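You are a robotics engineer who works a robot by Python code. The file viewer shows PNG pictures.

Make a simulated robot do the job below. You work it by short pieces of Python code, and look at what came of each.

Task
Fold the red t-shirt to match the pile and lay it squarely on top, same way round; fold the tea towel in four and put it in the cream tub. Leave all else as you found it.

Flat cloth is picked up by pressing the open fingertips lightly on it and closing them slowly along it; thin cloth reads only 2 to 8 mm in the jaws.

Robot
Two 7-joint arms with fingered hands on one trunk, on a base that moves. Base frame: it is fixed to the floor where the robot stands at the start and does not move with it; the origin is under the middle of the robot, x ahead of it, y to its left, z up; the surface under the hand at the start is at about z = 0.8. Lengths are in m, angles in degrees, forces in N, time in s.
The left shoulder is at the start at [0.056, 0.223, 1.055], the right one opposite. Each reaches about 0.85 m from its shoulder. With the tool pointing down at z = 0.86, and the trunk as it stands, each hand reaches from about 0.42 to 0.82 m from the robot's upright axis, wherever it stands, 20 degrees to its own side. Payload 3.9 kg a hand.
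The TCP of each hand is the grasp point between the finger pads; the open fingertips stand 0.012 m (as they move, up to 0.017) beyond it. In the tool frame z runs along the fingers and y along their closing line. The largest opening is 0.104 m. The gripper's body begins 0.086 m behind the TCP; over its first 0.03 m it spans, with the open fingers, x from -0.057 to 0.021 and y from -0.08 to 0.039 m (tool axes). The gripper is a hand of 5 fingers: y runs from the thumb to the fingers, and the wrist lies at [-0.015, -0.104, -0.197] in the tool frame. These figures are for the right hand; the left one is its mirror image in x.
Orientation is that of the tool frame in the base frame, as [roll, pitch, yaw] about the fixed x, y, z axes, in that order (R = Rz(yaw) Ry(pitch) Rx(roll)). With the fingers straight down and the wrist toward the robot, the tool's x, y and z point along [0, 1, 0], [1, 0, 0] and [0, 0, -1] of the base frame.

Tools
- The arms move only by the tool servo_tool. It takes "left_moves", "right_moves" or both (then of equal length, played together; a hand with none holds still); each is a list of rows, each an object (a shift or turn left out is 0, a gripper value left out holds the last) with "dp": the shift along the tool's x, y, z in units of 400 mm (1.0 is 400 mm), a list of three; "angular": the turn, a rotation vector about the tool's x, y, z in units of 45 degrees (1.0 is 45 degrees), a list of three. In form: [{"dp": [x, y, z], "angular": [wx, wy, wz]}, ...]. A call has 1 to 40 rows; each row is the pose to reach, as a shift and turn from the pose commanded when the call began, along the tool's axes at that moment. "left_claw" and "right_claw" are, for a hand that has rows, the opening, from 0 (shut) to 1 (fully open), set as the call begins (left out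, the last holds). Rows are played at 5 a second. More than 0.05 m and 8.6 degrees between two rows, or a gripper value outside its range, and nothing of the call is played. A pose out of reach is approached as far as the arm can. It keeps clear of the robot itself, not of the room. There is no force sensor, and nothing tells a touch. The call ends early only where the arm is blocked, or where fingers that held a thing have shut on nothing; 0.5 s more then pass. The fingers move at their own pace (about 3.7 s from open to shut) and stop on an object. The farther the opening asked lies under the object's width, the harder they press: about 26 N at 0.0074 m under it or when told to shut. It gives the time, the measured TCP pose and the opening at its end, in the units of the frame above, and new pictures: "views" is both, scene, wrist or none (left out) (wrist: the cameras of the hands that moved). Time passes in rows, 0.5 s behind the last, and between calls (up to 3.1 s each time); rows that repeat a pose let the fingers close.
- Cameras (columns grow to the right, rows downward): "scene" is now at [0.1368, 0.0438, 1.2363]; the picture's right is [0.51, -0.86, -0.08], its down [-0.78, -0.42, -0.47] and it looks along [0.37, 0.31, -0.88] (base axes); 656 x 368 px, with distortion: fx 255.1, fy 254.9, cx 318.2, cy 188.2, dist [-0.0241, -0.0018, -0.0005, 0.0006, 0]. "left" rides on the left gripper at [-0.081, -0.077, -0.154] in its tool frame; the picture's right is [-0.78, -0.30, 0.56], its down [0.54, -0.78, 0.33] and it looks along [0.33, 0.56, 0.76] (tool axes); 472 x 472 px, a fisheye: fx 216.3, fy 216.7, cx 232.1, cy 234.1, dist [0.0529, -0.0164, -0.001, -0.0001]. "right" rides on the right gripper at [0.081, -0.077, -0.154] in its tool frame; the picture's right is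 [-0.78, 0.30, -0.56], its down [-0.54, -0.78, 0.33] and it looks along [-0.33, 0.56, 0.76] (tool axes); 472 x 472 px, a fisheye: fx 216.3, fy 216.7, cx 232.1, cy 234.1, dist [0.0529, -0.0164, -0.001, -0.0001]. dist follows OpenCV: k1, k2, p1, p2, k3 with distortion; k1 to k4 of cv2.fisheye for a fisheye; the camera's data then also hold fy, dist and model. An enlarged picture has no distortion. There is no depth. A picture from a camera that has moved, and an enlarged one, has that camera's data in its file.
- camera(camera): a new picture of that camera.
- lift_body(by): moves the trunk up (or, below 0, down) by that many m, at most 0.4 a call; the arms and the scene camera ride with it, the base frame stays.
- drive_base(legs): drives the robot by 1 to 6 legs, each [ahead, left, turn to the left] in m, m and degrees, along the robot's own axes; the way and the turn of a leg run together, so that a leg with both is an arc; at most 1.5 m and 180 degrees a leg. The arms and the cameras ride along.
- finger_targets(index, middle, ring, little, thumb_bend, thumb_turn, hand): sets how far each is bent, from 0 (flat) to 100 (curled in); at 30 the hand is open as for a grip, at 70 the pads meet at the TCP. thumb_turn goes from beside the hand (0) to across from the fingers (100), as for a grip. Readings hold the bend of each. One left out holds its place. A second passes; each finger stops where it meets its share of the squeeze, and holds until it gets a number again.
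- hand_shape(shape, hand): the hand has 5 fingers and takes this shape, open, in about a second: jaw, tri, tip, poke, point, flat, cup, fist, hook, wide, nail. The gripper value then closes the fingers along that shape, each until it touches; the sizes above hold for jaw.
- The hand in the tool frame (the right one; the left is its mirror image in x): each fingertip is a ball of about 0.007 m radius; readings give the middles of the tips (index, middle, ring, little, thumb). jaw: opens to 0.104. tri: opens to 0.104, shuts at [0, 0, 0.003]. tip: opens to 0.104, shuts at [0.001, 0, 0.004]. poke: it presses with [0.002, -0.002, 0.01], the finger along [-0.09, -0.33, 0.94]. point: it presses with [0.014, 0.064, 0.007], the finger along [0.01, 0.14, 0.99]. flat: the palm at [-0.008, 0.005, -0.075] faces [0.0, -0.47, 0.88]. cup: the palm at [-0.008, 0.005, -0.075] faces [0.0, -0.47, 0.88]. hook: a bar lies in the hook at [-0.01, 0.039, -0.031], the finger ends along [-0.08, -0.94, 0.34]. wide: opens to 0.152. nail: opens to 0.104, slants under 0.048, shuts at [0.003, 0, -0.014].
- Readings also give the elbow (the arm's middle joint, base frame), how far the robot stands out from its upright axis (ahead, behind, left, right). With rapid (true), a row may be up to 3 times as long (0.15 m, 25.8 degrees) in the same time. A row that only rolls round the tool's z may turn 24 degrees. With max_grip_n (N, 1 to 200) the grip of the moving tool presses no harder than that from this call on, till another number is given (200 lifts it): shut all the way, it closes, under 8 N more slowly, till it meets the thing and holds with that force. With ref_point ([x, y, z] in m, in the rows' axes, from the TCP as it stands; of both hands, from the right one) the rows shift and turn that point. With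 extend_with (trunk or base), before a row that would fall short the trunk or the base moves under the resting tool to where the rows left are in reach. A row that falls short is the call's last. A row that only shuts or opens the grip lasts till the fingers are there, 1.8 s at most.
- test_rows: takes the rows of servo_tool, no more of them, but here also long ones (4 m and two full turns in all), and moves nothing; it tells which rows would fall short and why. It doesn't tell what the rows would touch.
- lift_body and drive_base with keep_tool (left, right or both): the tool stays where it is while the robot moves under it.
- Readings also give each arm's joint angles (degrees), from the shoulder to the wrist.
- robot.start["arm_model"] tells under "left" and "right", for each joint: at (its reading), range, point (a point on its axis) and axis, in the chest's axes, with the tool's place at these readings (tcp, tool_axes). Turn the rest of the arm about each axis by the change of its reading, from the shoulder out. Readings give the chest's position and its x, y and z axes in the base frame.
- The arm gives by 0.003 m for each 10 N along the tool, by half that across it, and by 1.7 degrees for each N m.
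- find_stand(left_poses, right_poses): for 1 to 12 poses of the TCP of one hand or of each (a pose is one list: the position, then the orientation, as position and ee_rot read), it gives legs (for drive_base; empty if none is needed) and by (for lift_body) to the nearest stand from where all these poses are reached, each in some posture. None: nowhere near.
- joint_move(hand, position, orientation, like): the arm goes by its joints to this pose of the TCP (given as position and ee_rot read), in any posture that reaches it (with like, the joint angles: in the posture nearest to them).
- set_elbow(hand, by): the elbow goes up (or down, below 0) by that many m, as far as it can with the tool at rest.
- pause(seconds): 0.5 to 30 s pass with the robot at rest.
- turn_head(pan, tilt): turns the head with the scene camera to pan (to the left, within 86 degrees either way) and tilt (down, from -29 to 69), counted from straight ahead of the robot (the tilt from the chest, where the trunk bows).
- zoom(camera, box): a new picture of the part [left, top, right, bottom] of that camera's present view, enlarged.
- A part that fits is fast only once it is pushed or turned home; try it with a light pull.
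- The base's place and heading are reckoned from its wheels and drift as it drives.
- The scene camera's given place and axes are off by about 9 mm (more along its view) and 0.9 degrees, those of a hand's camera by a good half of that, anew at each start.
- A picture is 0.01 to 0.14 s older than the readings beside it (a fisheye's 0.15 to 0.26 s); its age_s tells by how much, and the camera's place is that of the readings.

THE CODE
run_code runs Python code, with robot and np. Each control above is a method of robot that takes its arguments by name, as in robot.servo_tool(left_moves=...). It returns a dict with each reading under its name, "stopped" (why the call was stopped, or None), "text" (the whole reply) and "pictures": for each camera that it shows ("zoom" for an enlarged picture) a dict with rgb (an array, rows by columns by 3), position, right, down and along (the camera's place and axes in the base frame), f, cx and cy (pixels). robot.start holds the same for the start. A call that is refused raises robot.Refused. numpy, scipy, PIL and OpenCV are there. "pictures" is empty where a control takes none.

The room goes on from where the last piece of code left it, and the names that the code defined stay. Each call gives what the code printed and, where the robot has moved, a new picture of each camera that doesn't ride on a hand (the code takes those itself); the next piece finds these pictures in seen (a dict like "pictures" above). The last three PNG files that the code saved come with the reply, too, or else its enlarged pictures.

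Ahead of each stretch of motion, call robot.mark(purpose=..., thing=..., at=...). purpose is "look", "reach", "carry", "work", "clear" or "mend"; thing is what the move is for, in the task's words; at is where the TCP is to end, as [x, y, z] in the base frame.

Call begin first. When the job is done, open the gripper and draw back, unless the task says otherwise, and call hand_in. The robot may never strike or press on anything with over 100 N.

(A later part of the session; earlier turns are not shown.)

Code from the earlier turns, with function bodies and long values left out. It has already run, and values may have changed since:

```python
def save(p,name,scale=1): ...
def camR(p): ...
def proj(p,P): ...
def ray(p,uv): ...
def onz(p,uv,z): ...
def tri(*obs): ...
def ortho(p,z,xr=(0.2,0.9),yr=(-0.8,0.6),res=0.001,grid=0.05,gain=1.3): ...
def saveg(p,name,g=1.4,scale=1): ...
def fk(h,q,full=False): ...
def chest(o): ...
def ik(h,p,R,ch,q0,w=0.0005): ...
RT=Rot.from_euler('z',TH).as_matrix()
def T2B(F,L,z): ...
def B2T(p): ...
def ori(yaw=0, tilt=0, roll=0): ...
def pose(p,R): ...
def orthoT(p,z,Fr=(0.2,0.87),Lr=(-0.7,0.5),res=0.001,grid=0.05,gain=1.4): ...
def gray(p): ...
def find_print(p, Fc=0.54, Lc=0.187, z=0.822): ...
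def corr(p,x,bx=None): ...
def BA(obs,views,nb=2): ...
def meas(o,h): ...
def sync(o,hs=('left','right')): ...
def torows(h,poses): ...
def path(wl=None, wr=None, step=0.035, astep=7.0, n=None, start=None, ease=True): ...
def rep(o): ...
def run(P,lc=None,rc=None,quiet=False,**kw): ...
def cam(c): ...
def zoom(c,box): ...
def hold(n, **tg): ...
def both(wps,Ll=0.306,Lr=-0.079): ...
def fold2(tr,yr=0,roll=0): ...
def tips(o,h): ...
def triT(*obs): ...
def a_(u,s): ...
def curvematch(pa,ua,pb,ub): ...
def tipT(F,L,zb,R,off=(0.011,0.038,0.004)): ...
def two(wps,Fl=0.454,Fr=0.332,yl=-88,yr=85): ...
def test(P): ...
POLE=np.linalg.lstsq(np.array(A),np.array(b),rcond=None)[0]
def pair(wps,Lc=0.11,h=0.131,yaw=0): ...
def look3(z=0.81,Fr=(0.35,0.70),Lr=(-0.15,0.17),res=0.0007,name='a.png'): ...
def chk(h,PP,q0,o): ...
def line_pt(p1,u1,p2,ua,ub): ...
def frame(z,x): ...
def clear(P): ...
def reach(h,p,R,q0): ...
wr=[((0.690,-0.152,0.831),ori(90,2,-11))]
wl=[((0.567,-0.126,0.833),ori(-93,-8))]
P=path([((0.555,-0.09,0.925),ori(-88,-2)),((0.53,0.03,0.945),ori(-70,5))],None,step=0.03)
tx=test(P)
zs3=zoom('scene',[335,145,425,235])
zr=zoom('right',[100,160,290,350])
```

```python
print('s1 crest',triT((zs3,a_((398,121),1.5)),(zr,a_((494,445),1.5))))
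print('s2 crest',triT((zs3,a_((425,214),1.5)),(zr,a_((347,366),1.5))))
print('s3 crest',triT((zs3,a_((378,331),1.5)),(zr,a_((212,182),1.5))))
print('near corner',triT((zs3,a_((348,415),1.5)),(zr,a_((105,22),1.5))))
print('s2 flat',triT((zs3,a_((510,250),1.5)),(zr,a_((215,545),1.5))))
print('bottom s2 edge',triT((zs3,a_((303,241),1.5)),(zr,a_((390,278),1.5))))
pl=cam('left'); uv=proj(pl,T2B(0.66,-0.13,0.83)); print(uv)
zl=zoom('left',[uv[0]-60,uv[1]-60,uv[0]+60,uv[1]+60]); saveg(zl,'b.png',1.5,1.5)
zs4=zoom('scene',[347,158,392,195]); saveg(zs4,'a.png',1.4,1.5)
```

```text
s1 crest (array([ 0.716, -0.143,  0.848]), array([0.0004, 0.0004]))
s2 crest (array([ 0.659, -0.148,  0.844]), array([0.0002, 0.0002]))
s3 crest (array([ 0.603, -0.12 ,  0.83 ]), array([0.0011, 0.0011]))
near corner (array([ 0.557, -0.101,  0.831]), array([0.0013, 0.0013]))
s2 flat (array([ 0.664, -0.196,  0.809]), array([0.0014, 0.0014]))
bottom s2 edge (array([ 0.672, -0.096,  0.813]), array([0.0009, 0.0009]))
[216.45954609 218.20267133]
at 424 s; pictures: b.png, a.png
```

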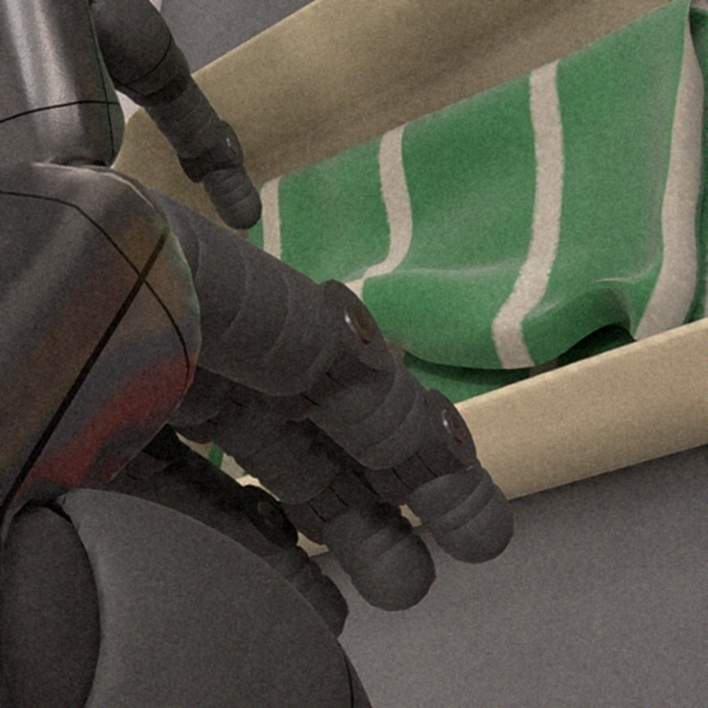

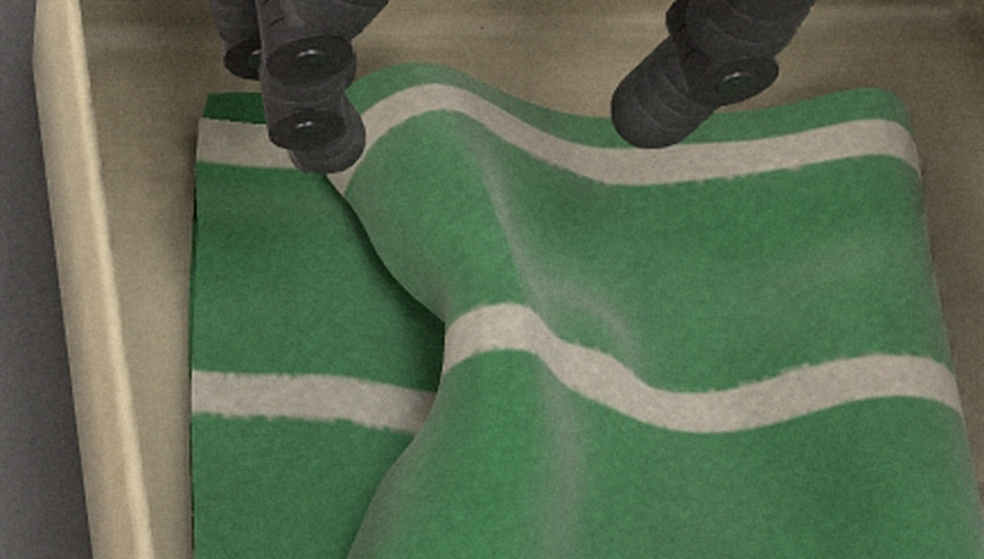

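```python
Rb=ori(86,-8,-1)
def tp(F,L,z): return (F,L-0.031,z+0.0083)
wr=[(tp(0.668,-0.116,0.866),ori(88,-3,-5)),(tp(0.660,-0.122,0.846),Rb),(tp(0.659,-0.140,0.834),Rb),(tp(0.658,-0.155,0.827),Rb),(tp(0.658,-0.155,0.8195),Rb)]
P=path(None,wr,step=0.009)
tx=test(P); print(tx[:300],len(P['right']))
if 'every row is in reach' in tx:
    robot.mark(purpose='work',thing='tea towel: smooth the top hem',at=list(T2B(*tp(0.661,-0.12,0.82))))
    o=run(P)
    zs3=zoom('scene',[335,145,425,235]); saveg(zs3,'a.png',1.4,1.5)
    zr=zoom('right',[100,160,290,350]); saveg(zr,'c.png',1.3,1.5)
    zl=zoom('left',[uv[0]-60,uv[1]-60,uv[0]+60,uv[1]+60]); saveg(zl,'b.png',1.5,1.5)
```

```text
every row is in reach
right fingertips at the last pose, as now bent (base frame): [[0.671, -0.046, 0.819], [0.688, -0.044, 0.819], [0.705, -0.042, 0.823], [0.718, -0.037, 0.835], [0.682, -0.106, 0.828]] 13
left T [0.5301 0.0292 0.9451] err mm [ 0.1 -0.8  0.1] ang 0.3 w 0.0274 q [87.3, 37.1, -95.3, 101.7, 90.4, -41.5, -7.7] elbow [0.36 0.41 1.17]
right T [ 0.6577 -0.1862  0.8269] err mm [-0.3 -0.2 -0.9] ang 0.5 w 0.0464 q [68.1, 24.4, -66.8, 44.5, 94.0, -73.2, -75.1] elbow [ 0.37 -0.33  1.08]
t 427.6 stopped None
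at 428 s; pictures: scene, a.png, c.png, b.png
```

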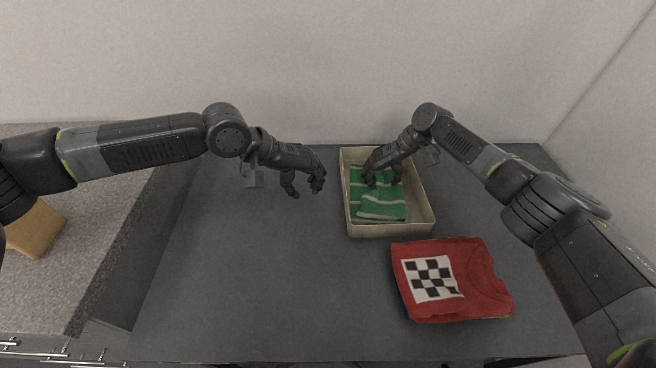

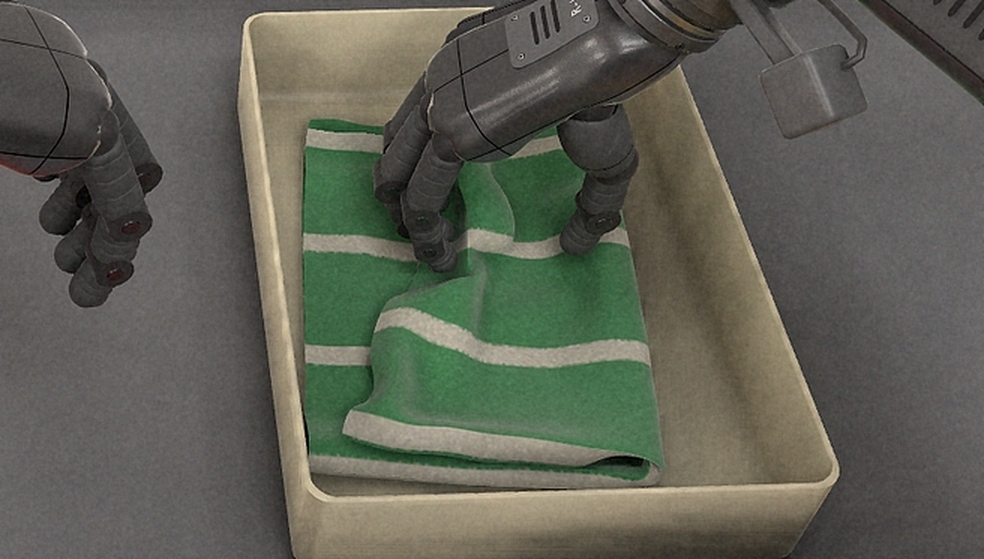

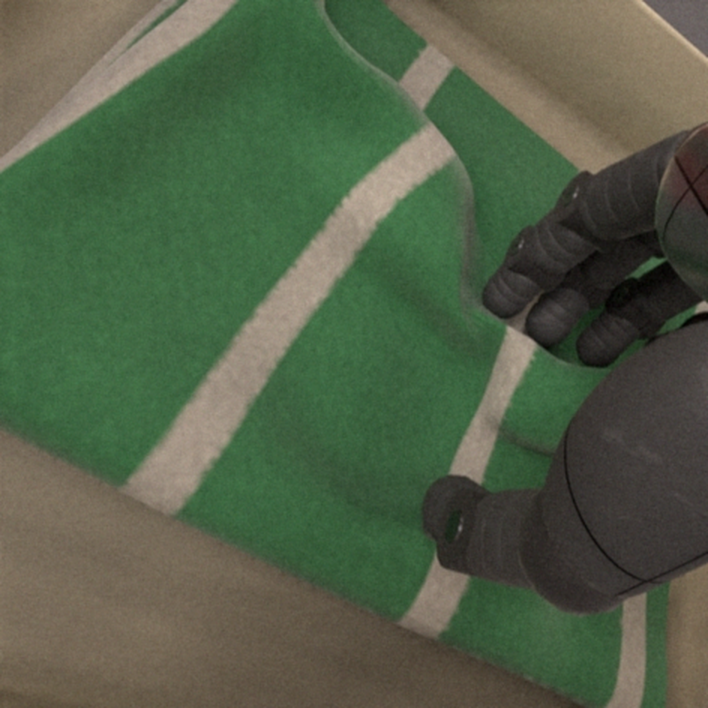

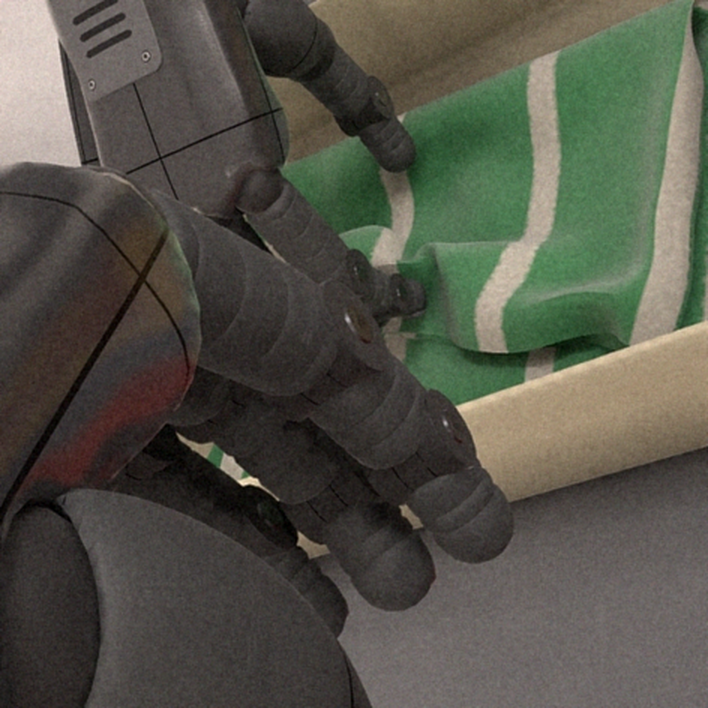

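```python
o=run(path(None,[(tp(0.658,-0.154,0.8160),Rb),(tp(0.660,-0.132,0.8160),Rb)],step=0.005))
zs3=zoom('scene',[335,145,425,235]); saveg(zs3,'a.png',1.4,1.5)
zr=zoom('right',[100,160,290,350]); saveg(zr,'c.png',1.3,1.5)
```

```text
left T [0.5302 0.0292 0.9451] err mm [ 0.2 -0.8  0.1] ang 0.3 w 0.0274 q [87.3, 37.1, -95.3, 101.7, 90.4, -41.5, -7.7] elbow [0.36 0.41 1.17]
right T [ 0.6599 -0.1632  0.8241] err mm [-0.1 -0.2 -0.2] ang 0.4 w 0.0475 q [68.1, 21.7, -66.9, 43.6, 92.9, -72.3, -73.5] elbow [ 0.37 -0.32  1.08]
t 429.6 stopped None
at 430 s; pictures: scene, a.png, c.png
```

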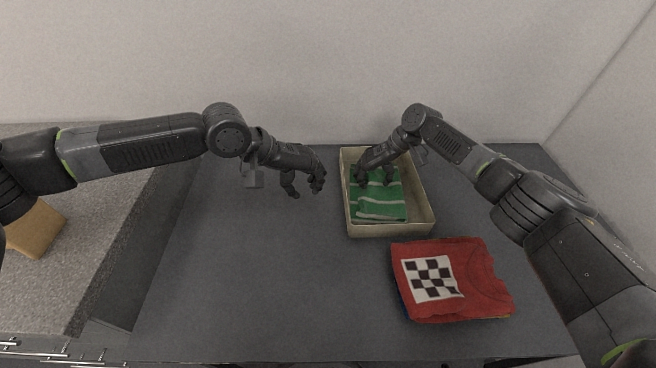

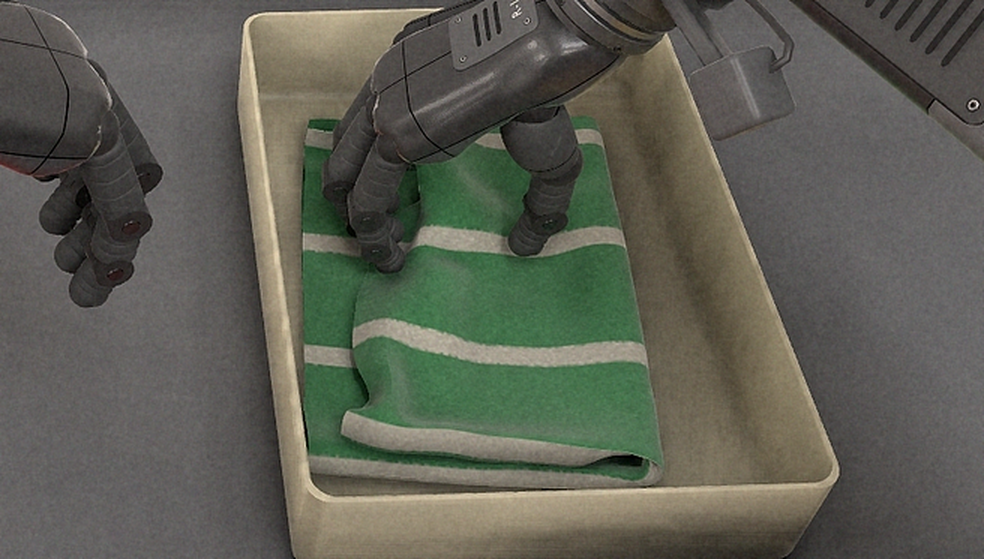

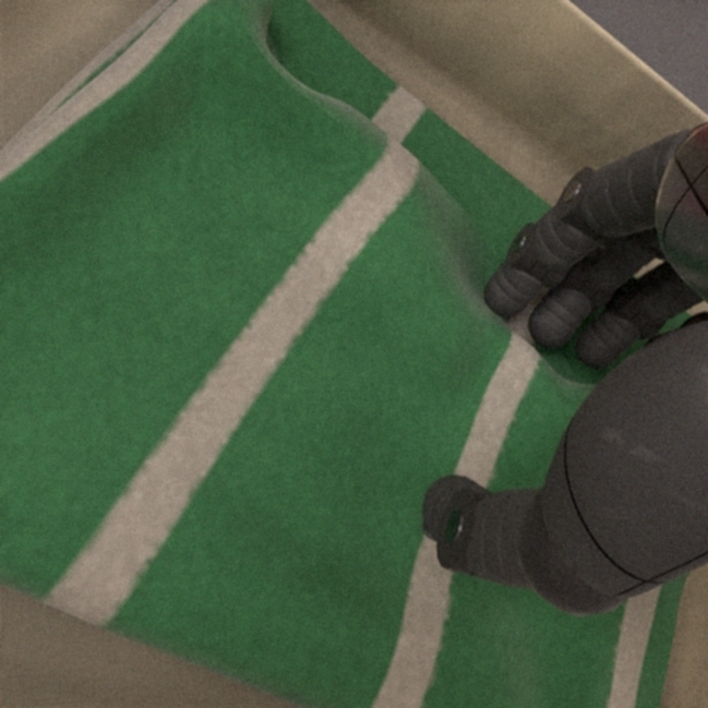

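```python
R2=ori(86,-4,-1)
o=run(path(None,[((0.662,-0.1405,0.8218),R2)],step=0.006),quiet=True)
o=run(path(None,[((0.655,-0.146,0.872),R2)],step=0.015))
zs3=zoom('scene',[335,145,425,235]); saveg(zs3,'a.png',1.4,1.5)
zr=zoom('right',[80,140,300,360]); saveg(zr,'c.png',1.3,1.5)
ps=cam('scene'); orthoT(ps,0.814,Fr=(0.47,0.81),Lr=(-0.31,-0.04),res=0.0005).save('b.png')
```

```text
left T [0.5301 0.0292 0.9451] err mm [ 0.1 -0.8  0.1] ang 0.3 w 0.0274 q [87.2, 37.1, -95.3, 101.7, 90.4, -41.4, -7.7] elbow [0.36 0.41 1.17]
right T [ 0.6543 -0.1472  0.8713] err mm [-0.7 -1.2 -0.7] ang 0.2 w 0.0475 q [70.0, 25.1, -65.8, 51.5, 96.1, -74.1, -68.4] elbow [ 0.37 -0.34  1.09]
t 433.1 stopped None
at 433 s; pictures: scene, a.png, c.png, b.png
```

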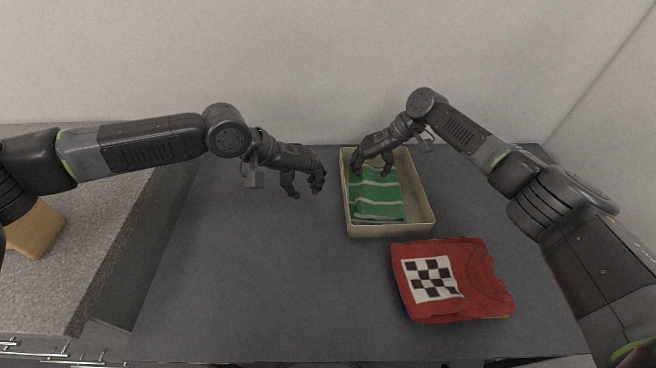

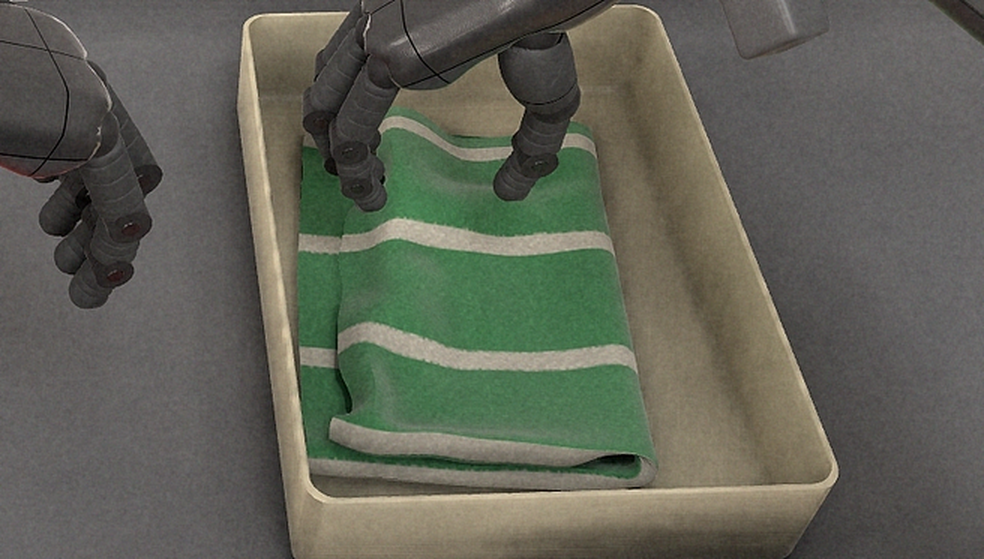

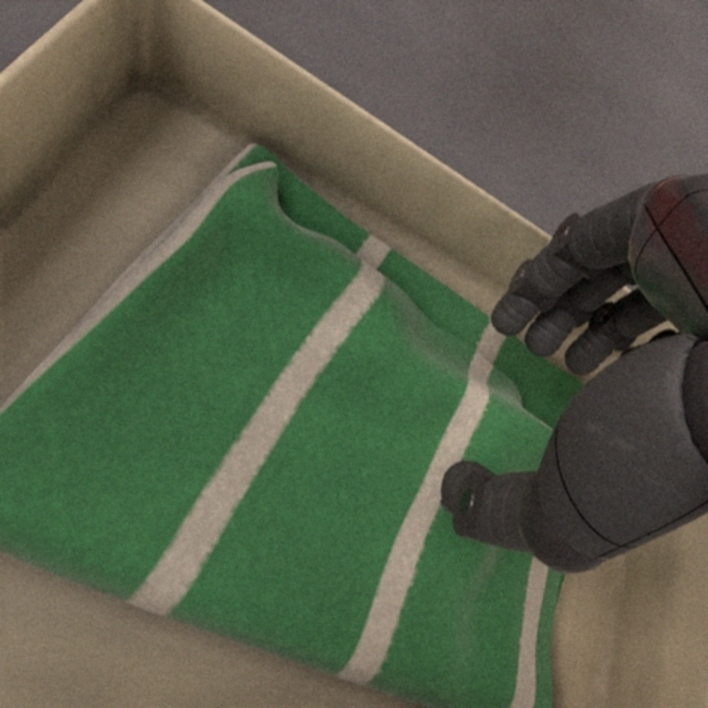

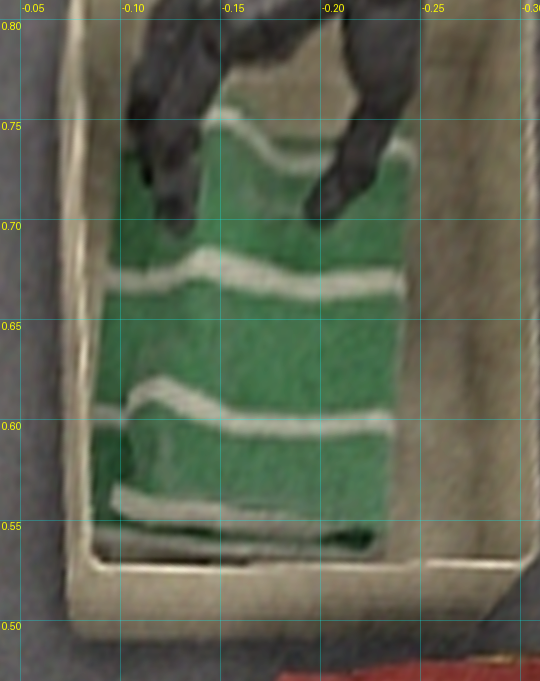

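```python
def tcp_for(tipF,tipL,tipz,R,tip=(0.0057,0.031,0.0045)):
    return tuple(np.array([tipF,tipL,tipz])-RT.T@R@np.array(tip))
Rf=ori(68,-5,-4); Rn=ori(86,-4,0)
w=[(tcp_for(0.712,-0.136,0.862,Rf),Rf),(tcp_for(0.715,-0.139,0.836,Rf),Rf),(tcp_for(0.715,-0.139,0.8145,Rf),Rf),(tcp_for(0.717,-0.117,0.8145,Rf),Rf),(tcp_for(0.712,-0.118,0.85,Rf),Rf)]
P=path(None,w,step=0.009)
tx=test(P); print(tx[:400],len(P['right']))
if 'every row is in reach' in tx:
    robot.mark(purpose='work',thing='tea towel: smooth the top hem',at=list(T2B(*w[3][0])))
    o=run(P,quiet=True)
    o=run(path(None,[(tcp_for(0.65,-0.122,0.866,Rn),ori(78,-4,-2)),(tcp_for(0.583,-0.120,0.852,Rn),Rn)],step=0.025))
    zs3=zoom('scene',[335,145,425,235]); saveg(zs3,'a.png',1.4,1.5)
    zr=zoom('right',[80,140,300,360]); saveg(zr,'c.png',1.3,1.5)
    zl=zoom('left',[uv[0]-60,uv[1]-60,uv[0]+60,uv[1]+60]); saveg(zl,'b.png',1.5,1.5)
```

```text
every row is in reach
right fingertips at the last pose, as now bent (base frame): [[0.721, 0.0, 0.85], [0.738, -0.004, 0.852], [0.754, -0.006, 0.856], [0.768, -0.006, 0.869], [0.713, -0.061, 0.857]] 22
left T [0.53   0.0289 0.9451] err mm [ 0.  -1.1  0.1] ang 0.3 w 0.0274 q [87.2, 37.0, -95.3, 101.6, 90.5, -41.4, -7.8] elbow [0.36 0.41 1.17]
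right T [ 0.5856 -0.1513  0.858 ] err mm [-1.  -0.4 -0.7] ang 0.1 w 0.0468 q [64.4, 36.9, -68.2, 75.1, 95.2, -69.0, -56.8] elbow [ 0.33 -0.4   1.08]
t 439.8 stopped None
at 440 s; pictures: scene, a.png, c.png, b.png
```

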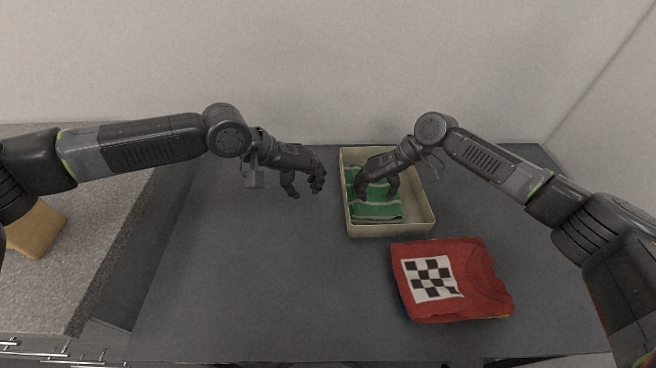

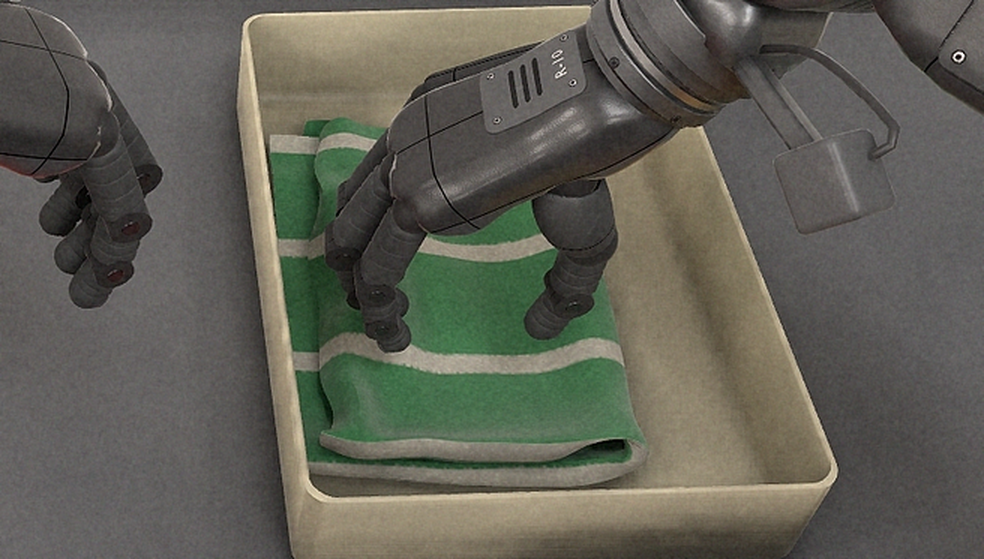

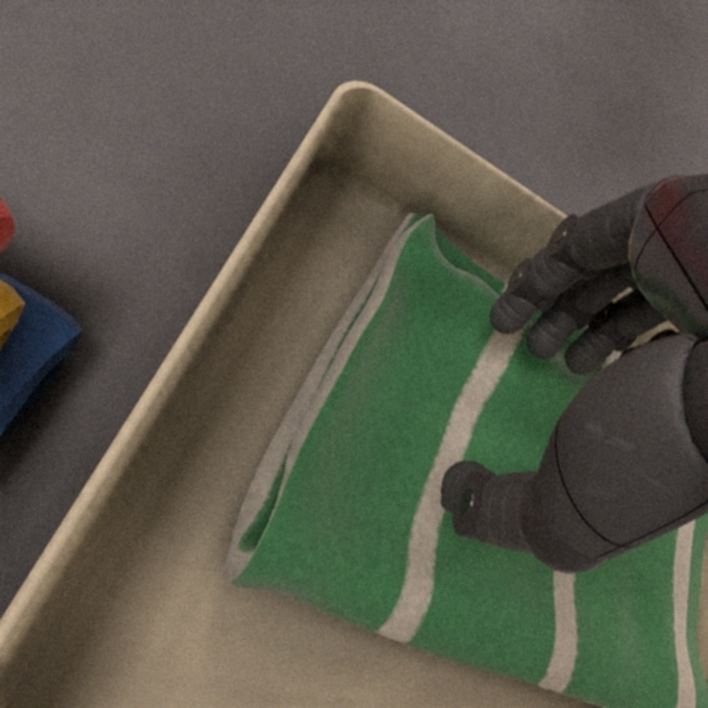

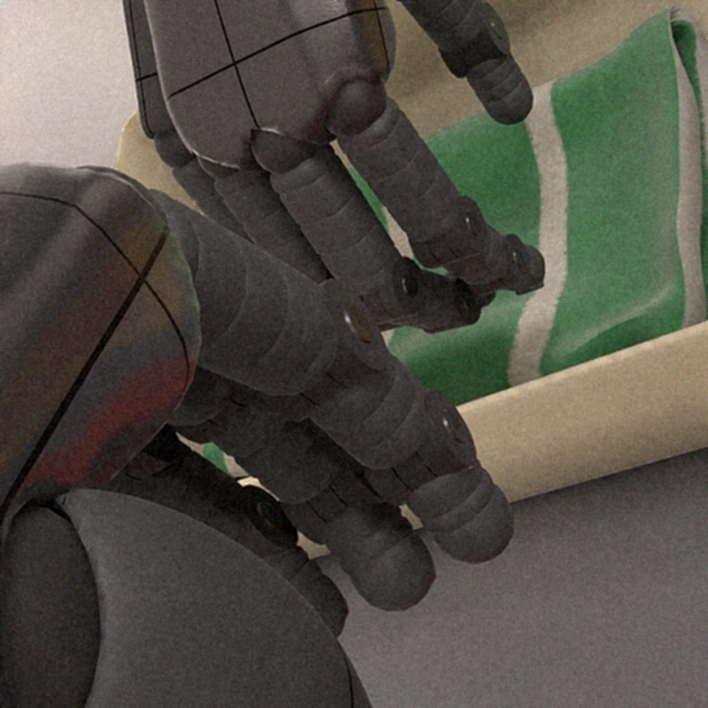

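```python
Rp=ori(18,4)
wl=[((0.515,0.13,0.97),ori(-60,8)),((0.50,0.20,0.985),ori(-48,11)),((0.495,0.21,0.99),ori(-45,12)),((0.495,0.21,0.99),ori(-45,12))]
wr=[((0.592,-0.14,0.905),ori(76,-2)),((0.622,-0.05,0.915),ori(38,3)),((0.63,-0.024,0.885),ori(20,4)),((0.63,-0.026,0.83),Rp)]
P=path(wl,wr,step=0.028)
tx=test(P); print(tx[:500],len(P['right']))
if 'every row is in reach' in tx:
    robot.mark(purpose='reach',thing='cream tub: put it back in its place',at=list(T2B(0.63,-0.04,0.83)))
    o=run(P,lc=1.0,rc=1.0); print(o['right_fingertips'])
    pr=cam('right'); saveg(pr,'c.png',1.3,2)
    zs3=zoom('scene',[305,140,445,245]); saveg(zs3,'a.png',1.4,1.5)
    ps=cam('scene'); orthoT(ps,0.862,Fr=(0.25,0.87),Lr=(-0.5,0.1),res=0.0008).save('b.png')
```

```text
every row is in reach
left fingertips at the last pose, as now bent (base frame): [[0.467, 0.271, 0.991], [0.478, 0.285, 0.991], [0.487, 0.299, 0.995], [0.495, 0.311, 1.007], [0.438, 0.3, 0.983]]
right fingertips at the last pose, as now bent (base frame): [[0.65, 0.098, 0.828], [0.659, 0.082, 0.828], [0.666, 0.067, 0.832], [0.673, 0.056, 0.844], [0.598, 0.064, 0.824]] 18
left T [0.495  0.2091 0.9908] err mm [-0.  -0.9  0.8] ang 0.2 w 0.0986 q [87.7, 73.6, -92.0, 123.7, 79.4, -37.4, 8.6] elbow [0.2  0.54 1.19]
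right T [ 0.6296 -0.0265  0.8299] err mm [-0.4 -0.5 -0.1] ang 0.3 w 0.1033 q [58.7, 23.1, -74.0, 85.8, 30.1, -59.6, 49.0] elbow [ 0.35 -0.33  1.03]
t 444.5 stopped None
[[0.006, 0.0586, 0.0035], [-0.0107, 0.0583, 0.004], [-0.0274, 0.06, 0.0], [-0.0422, 0.0539, -0.0172], [-0.0003, -0.0597, 0.0023]]
at 444 s; pictures: scene, c.png, a.png, b.png
```

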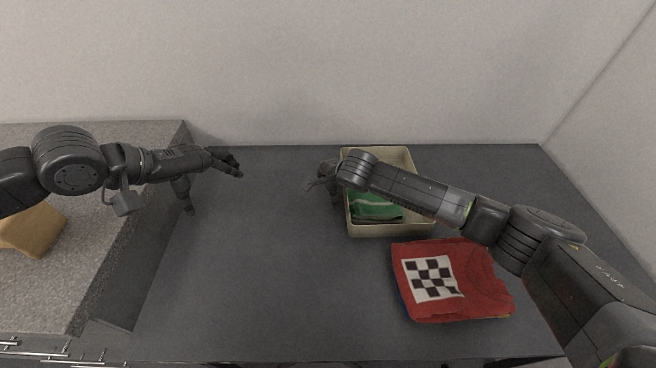

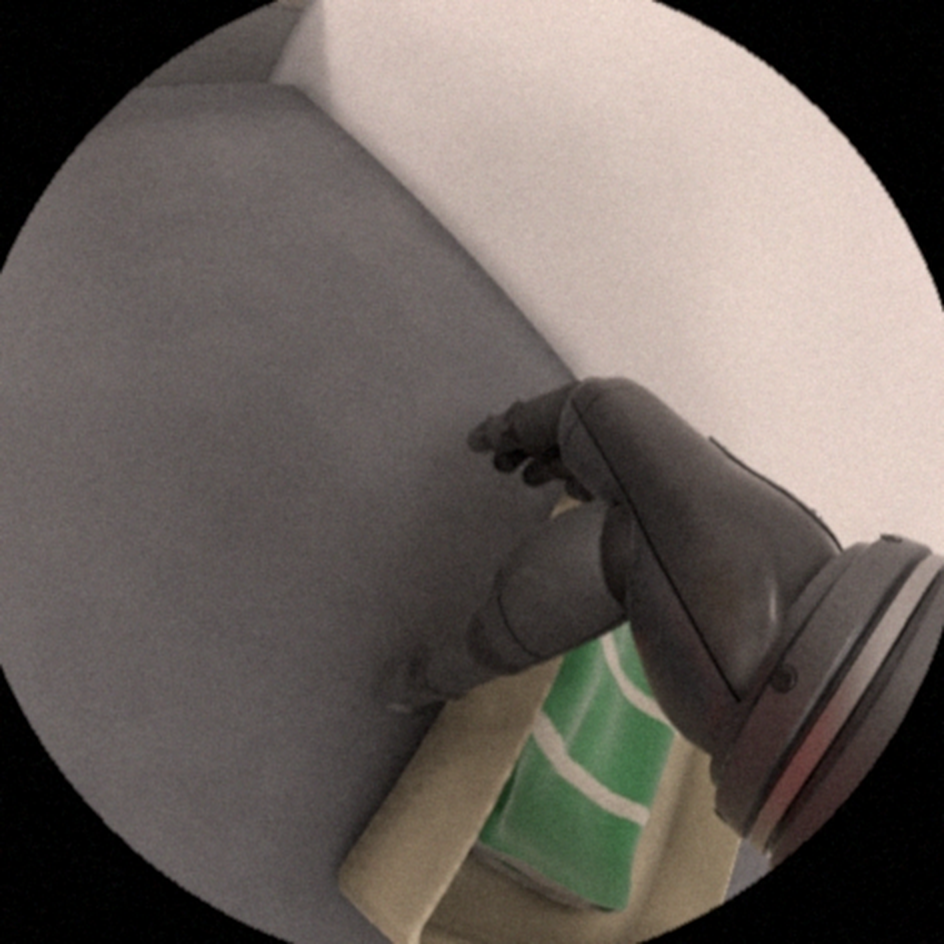

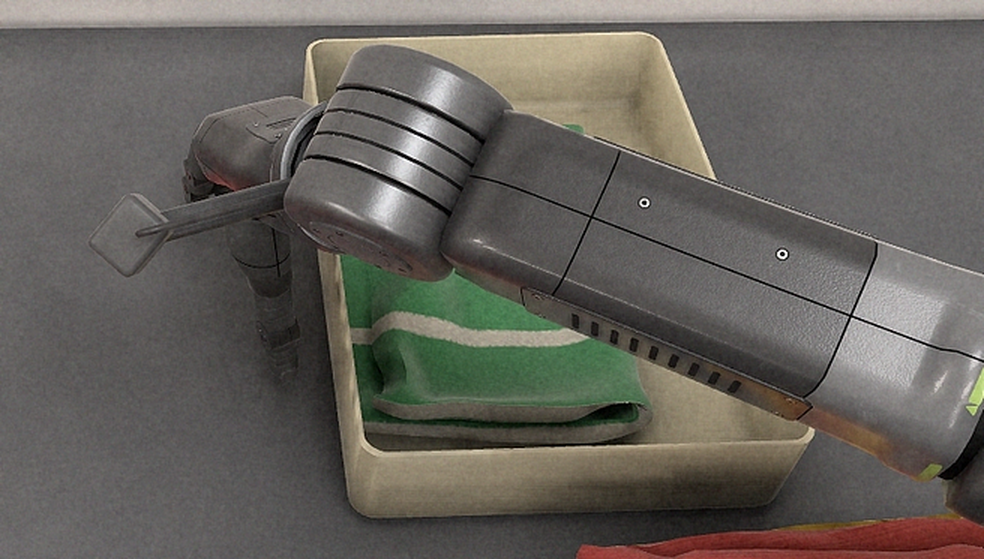

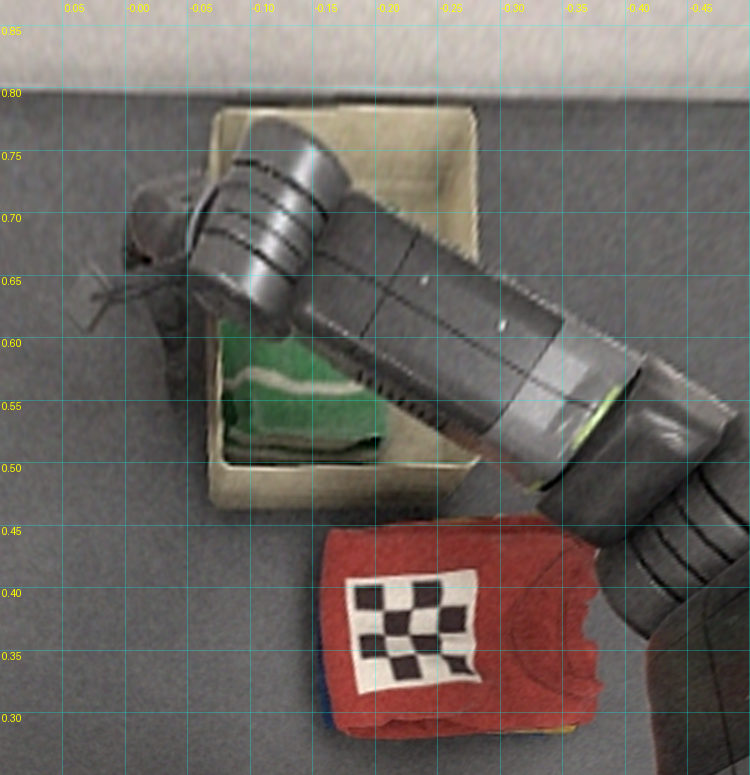

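```python
robot.mark(purpose='carry',thing='cream tub: put it back in its place',at=list(T2B(0.59,-0.502,0.83)))
Rp=ori(19,4)
o=run(path(None,[((0.633,-0.105,0.83),Rp)],step=0.013))
pr=cam('right'); saveg(pr,'c.png',1.3,2)
ps=cam('scene'); orthoT(ps,0.862,Fr=(0.25,0.87),Lr=(-0.6,0.0),res=0.0008).save('b.png')
```

```text
left T [0.4949 0.2092 0.9905] err mm [-0.1 -0.8  0.5] ang 0.2 w 0.0986 q [87.6, 73.6, -92.0, 123.7, 79.4, -37.3, 8.5] elbow [0.19 0.54 1.19]
right T [ 0.6332 -0.1052  0.8305] err mm [ 0.2 -0.2  0.5] ang 0.3 w 0.0961 q [58.4, 34.3, -73.1, 89.2, 37.0, -53.1, 42.2] elbow [ 0.32 -0.39  1.05]
t 446.7 stopped None
at 447 s; pictures: scene, c.png, b.png
```

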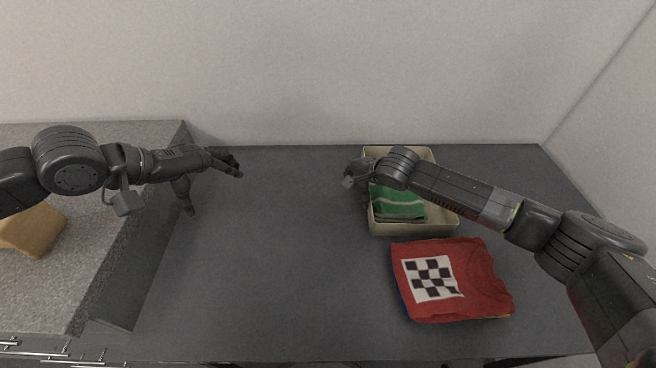

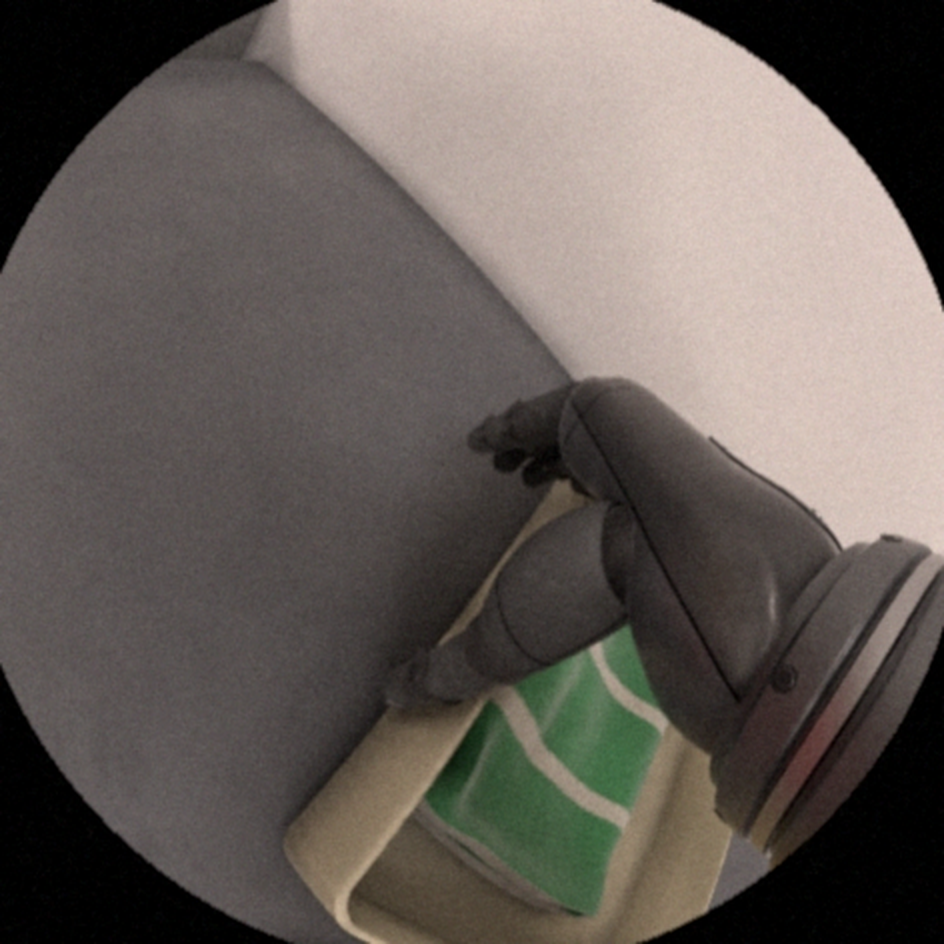

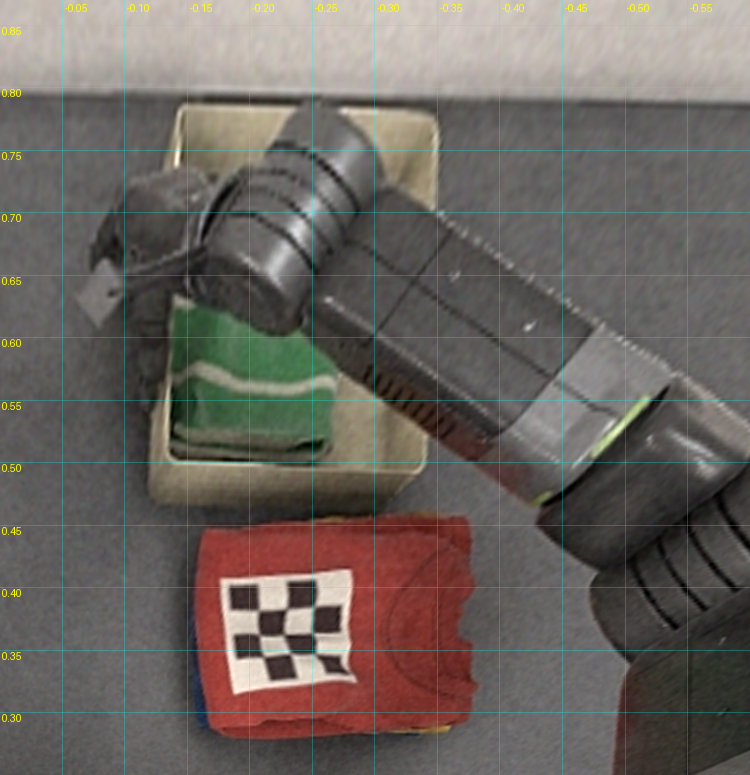

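```python
Rp=ori(20.5,4)
P=path(None,[((0.634,-0.18,0.83),Rp),((0.633,-0.36,0.83),Rp),((0.618,-0.415,0.83),Rp),((0.596,-0.49,0.83),Rp)],step=0.02)
tx=test(P); print(tx[:30],len(P['right']))
if 'every row is in reach' in tx:
    o=run(P); print('pole',np.linalg.norm(B2T(o['right_elbow'])[:2]-POLE))
    zs=zoom('scene',[470,110,655,270]); saveg(zs,'a.png',1.4,1.5)
    ps=cam('scene'); orthoT(ps,0.862,Fr=(0.25,0.87),Lr=(-0.8,-0.1),res=0.0008).save('b.png')
    pr=cam('right'); saveg(pr,'c.png',1.3,2)
```

```text
every row is in reach
right fi 24
left T [0.4944 0.2081 0.991 ] err mm [-0.6 -1.9  1. ] ang 0.2 w 0.0986 q [87.6, 73.6, -92.0, 123.7, 79.4, -37.3, 8.5] elbow [0.2  0.54 1.19]
right T [ 0.5957 -0.491   0.8299] err mm [-0.3 -1.  -0.1] ang 0.4 w 0.103 q [50.9, 66.8, -63.1, 65.9, 105.9, -38.1, -39.0] elbow [ 0.2  -0.51  1.11]
t 452.3 stopped None
pole 0.19327745515904812
at 452 s; pictures: scene, a.png, b.png, c.png
```

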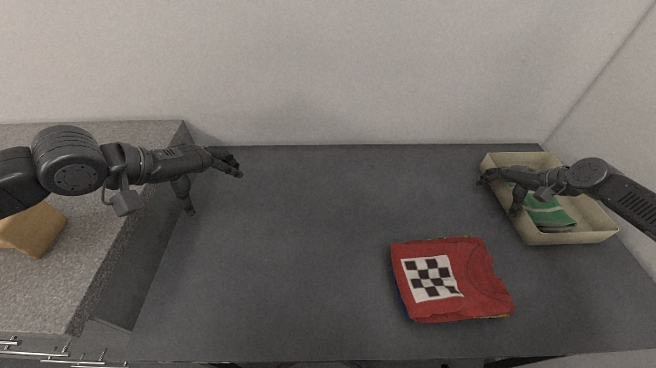

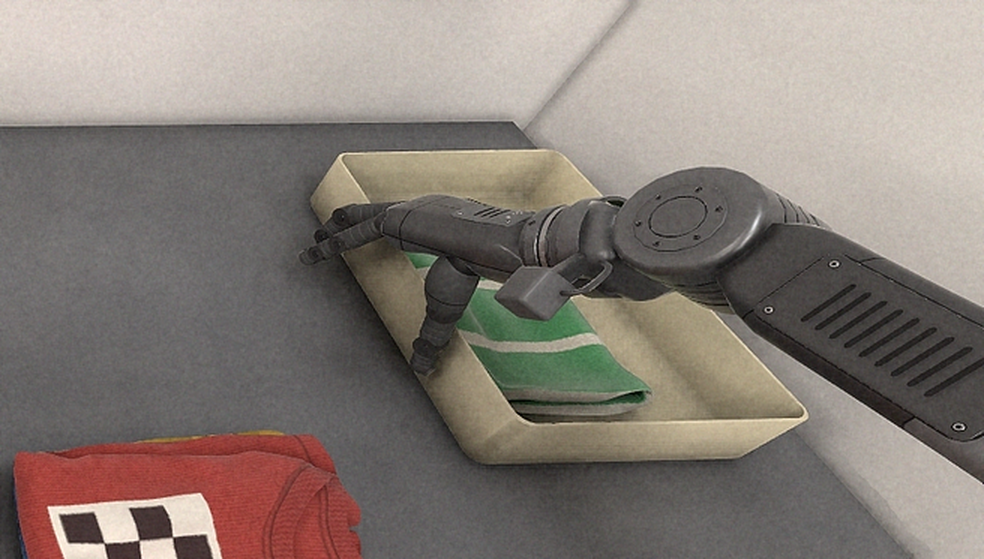

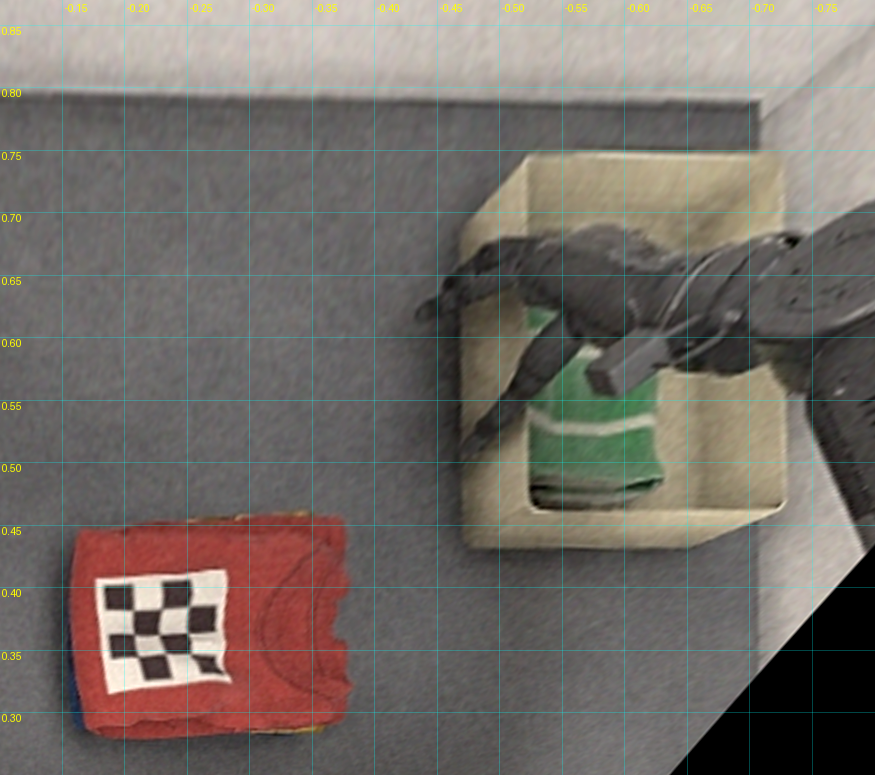

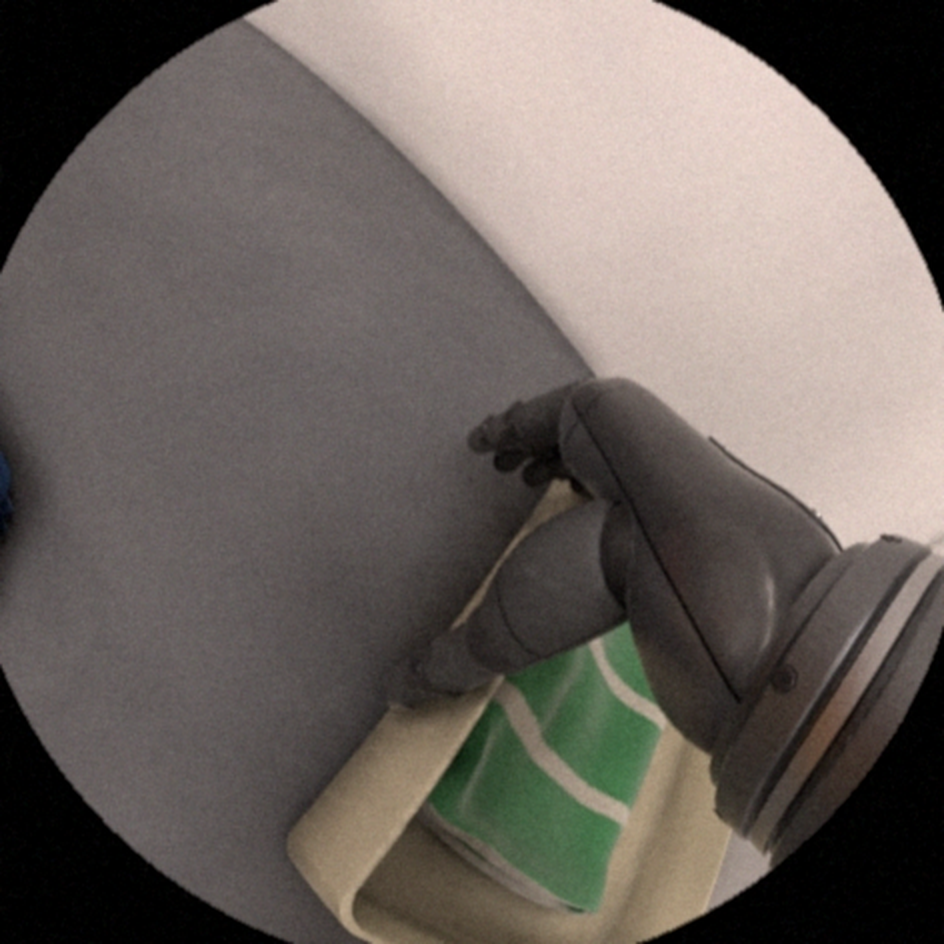

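```python
o=run(path(None,[((0.598,-0.501,0.83),ori(20,4))],n=3,ease=False),quiet=True)
robot.mark(purpose='clear',thing='cream tub',at=list(T2B(0.55,-0.36,1.02)))
P=path(None,[((0.598,-0.482,0.84),ori(20,4)),((0.59,-0.455,0.92),ori(12,8)),((0.55,-0.36,1.02),ori(-10,18))],step=0.028)
print(test(P)[:30])
o=run(P); print('pole',np.linalg.norm(B2T(o['right_elbow'])[:2]-POLE))
zs=zoom('scene',[470,110,655,270]); saveg(zs,'a.png',1.4,1.5)
pr=cam('right'); saveg(pr,'c.png',1.3,2)
```

```text
every row is in reach
right fi
left T [0.4942 0.2079 0.9911] err mm [-0.8 -2.1  1.1] ang 0.2 w 0.0986 q [87.7, 73.6, -92.0, 123.7, 79.5, -37.4, 8.5] elbow [0.2  0.54 1.19]
right T [ 0.55   -0.3603  1.0181] err mm [-0.  -0.3 -1.9] ang 0.3 w 0.1033 q [62.9, 80.5, -63.0, 124.1, 37.3, -61.1, 65.4] elbow [ 0.15 -0.54  1.17]
t 457.2 stopped None
pole 0.13935696341957265
at 457 s; pictures: scene, a.png, c.png
```

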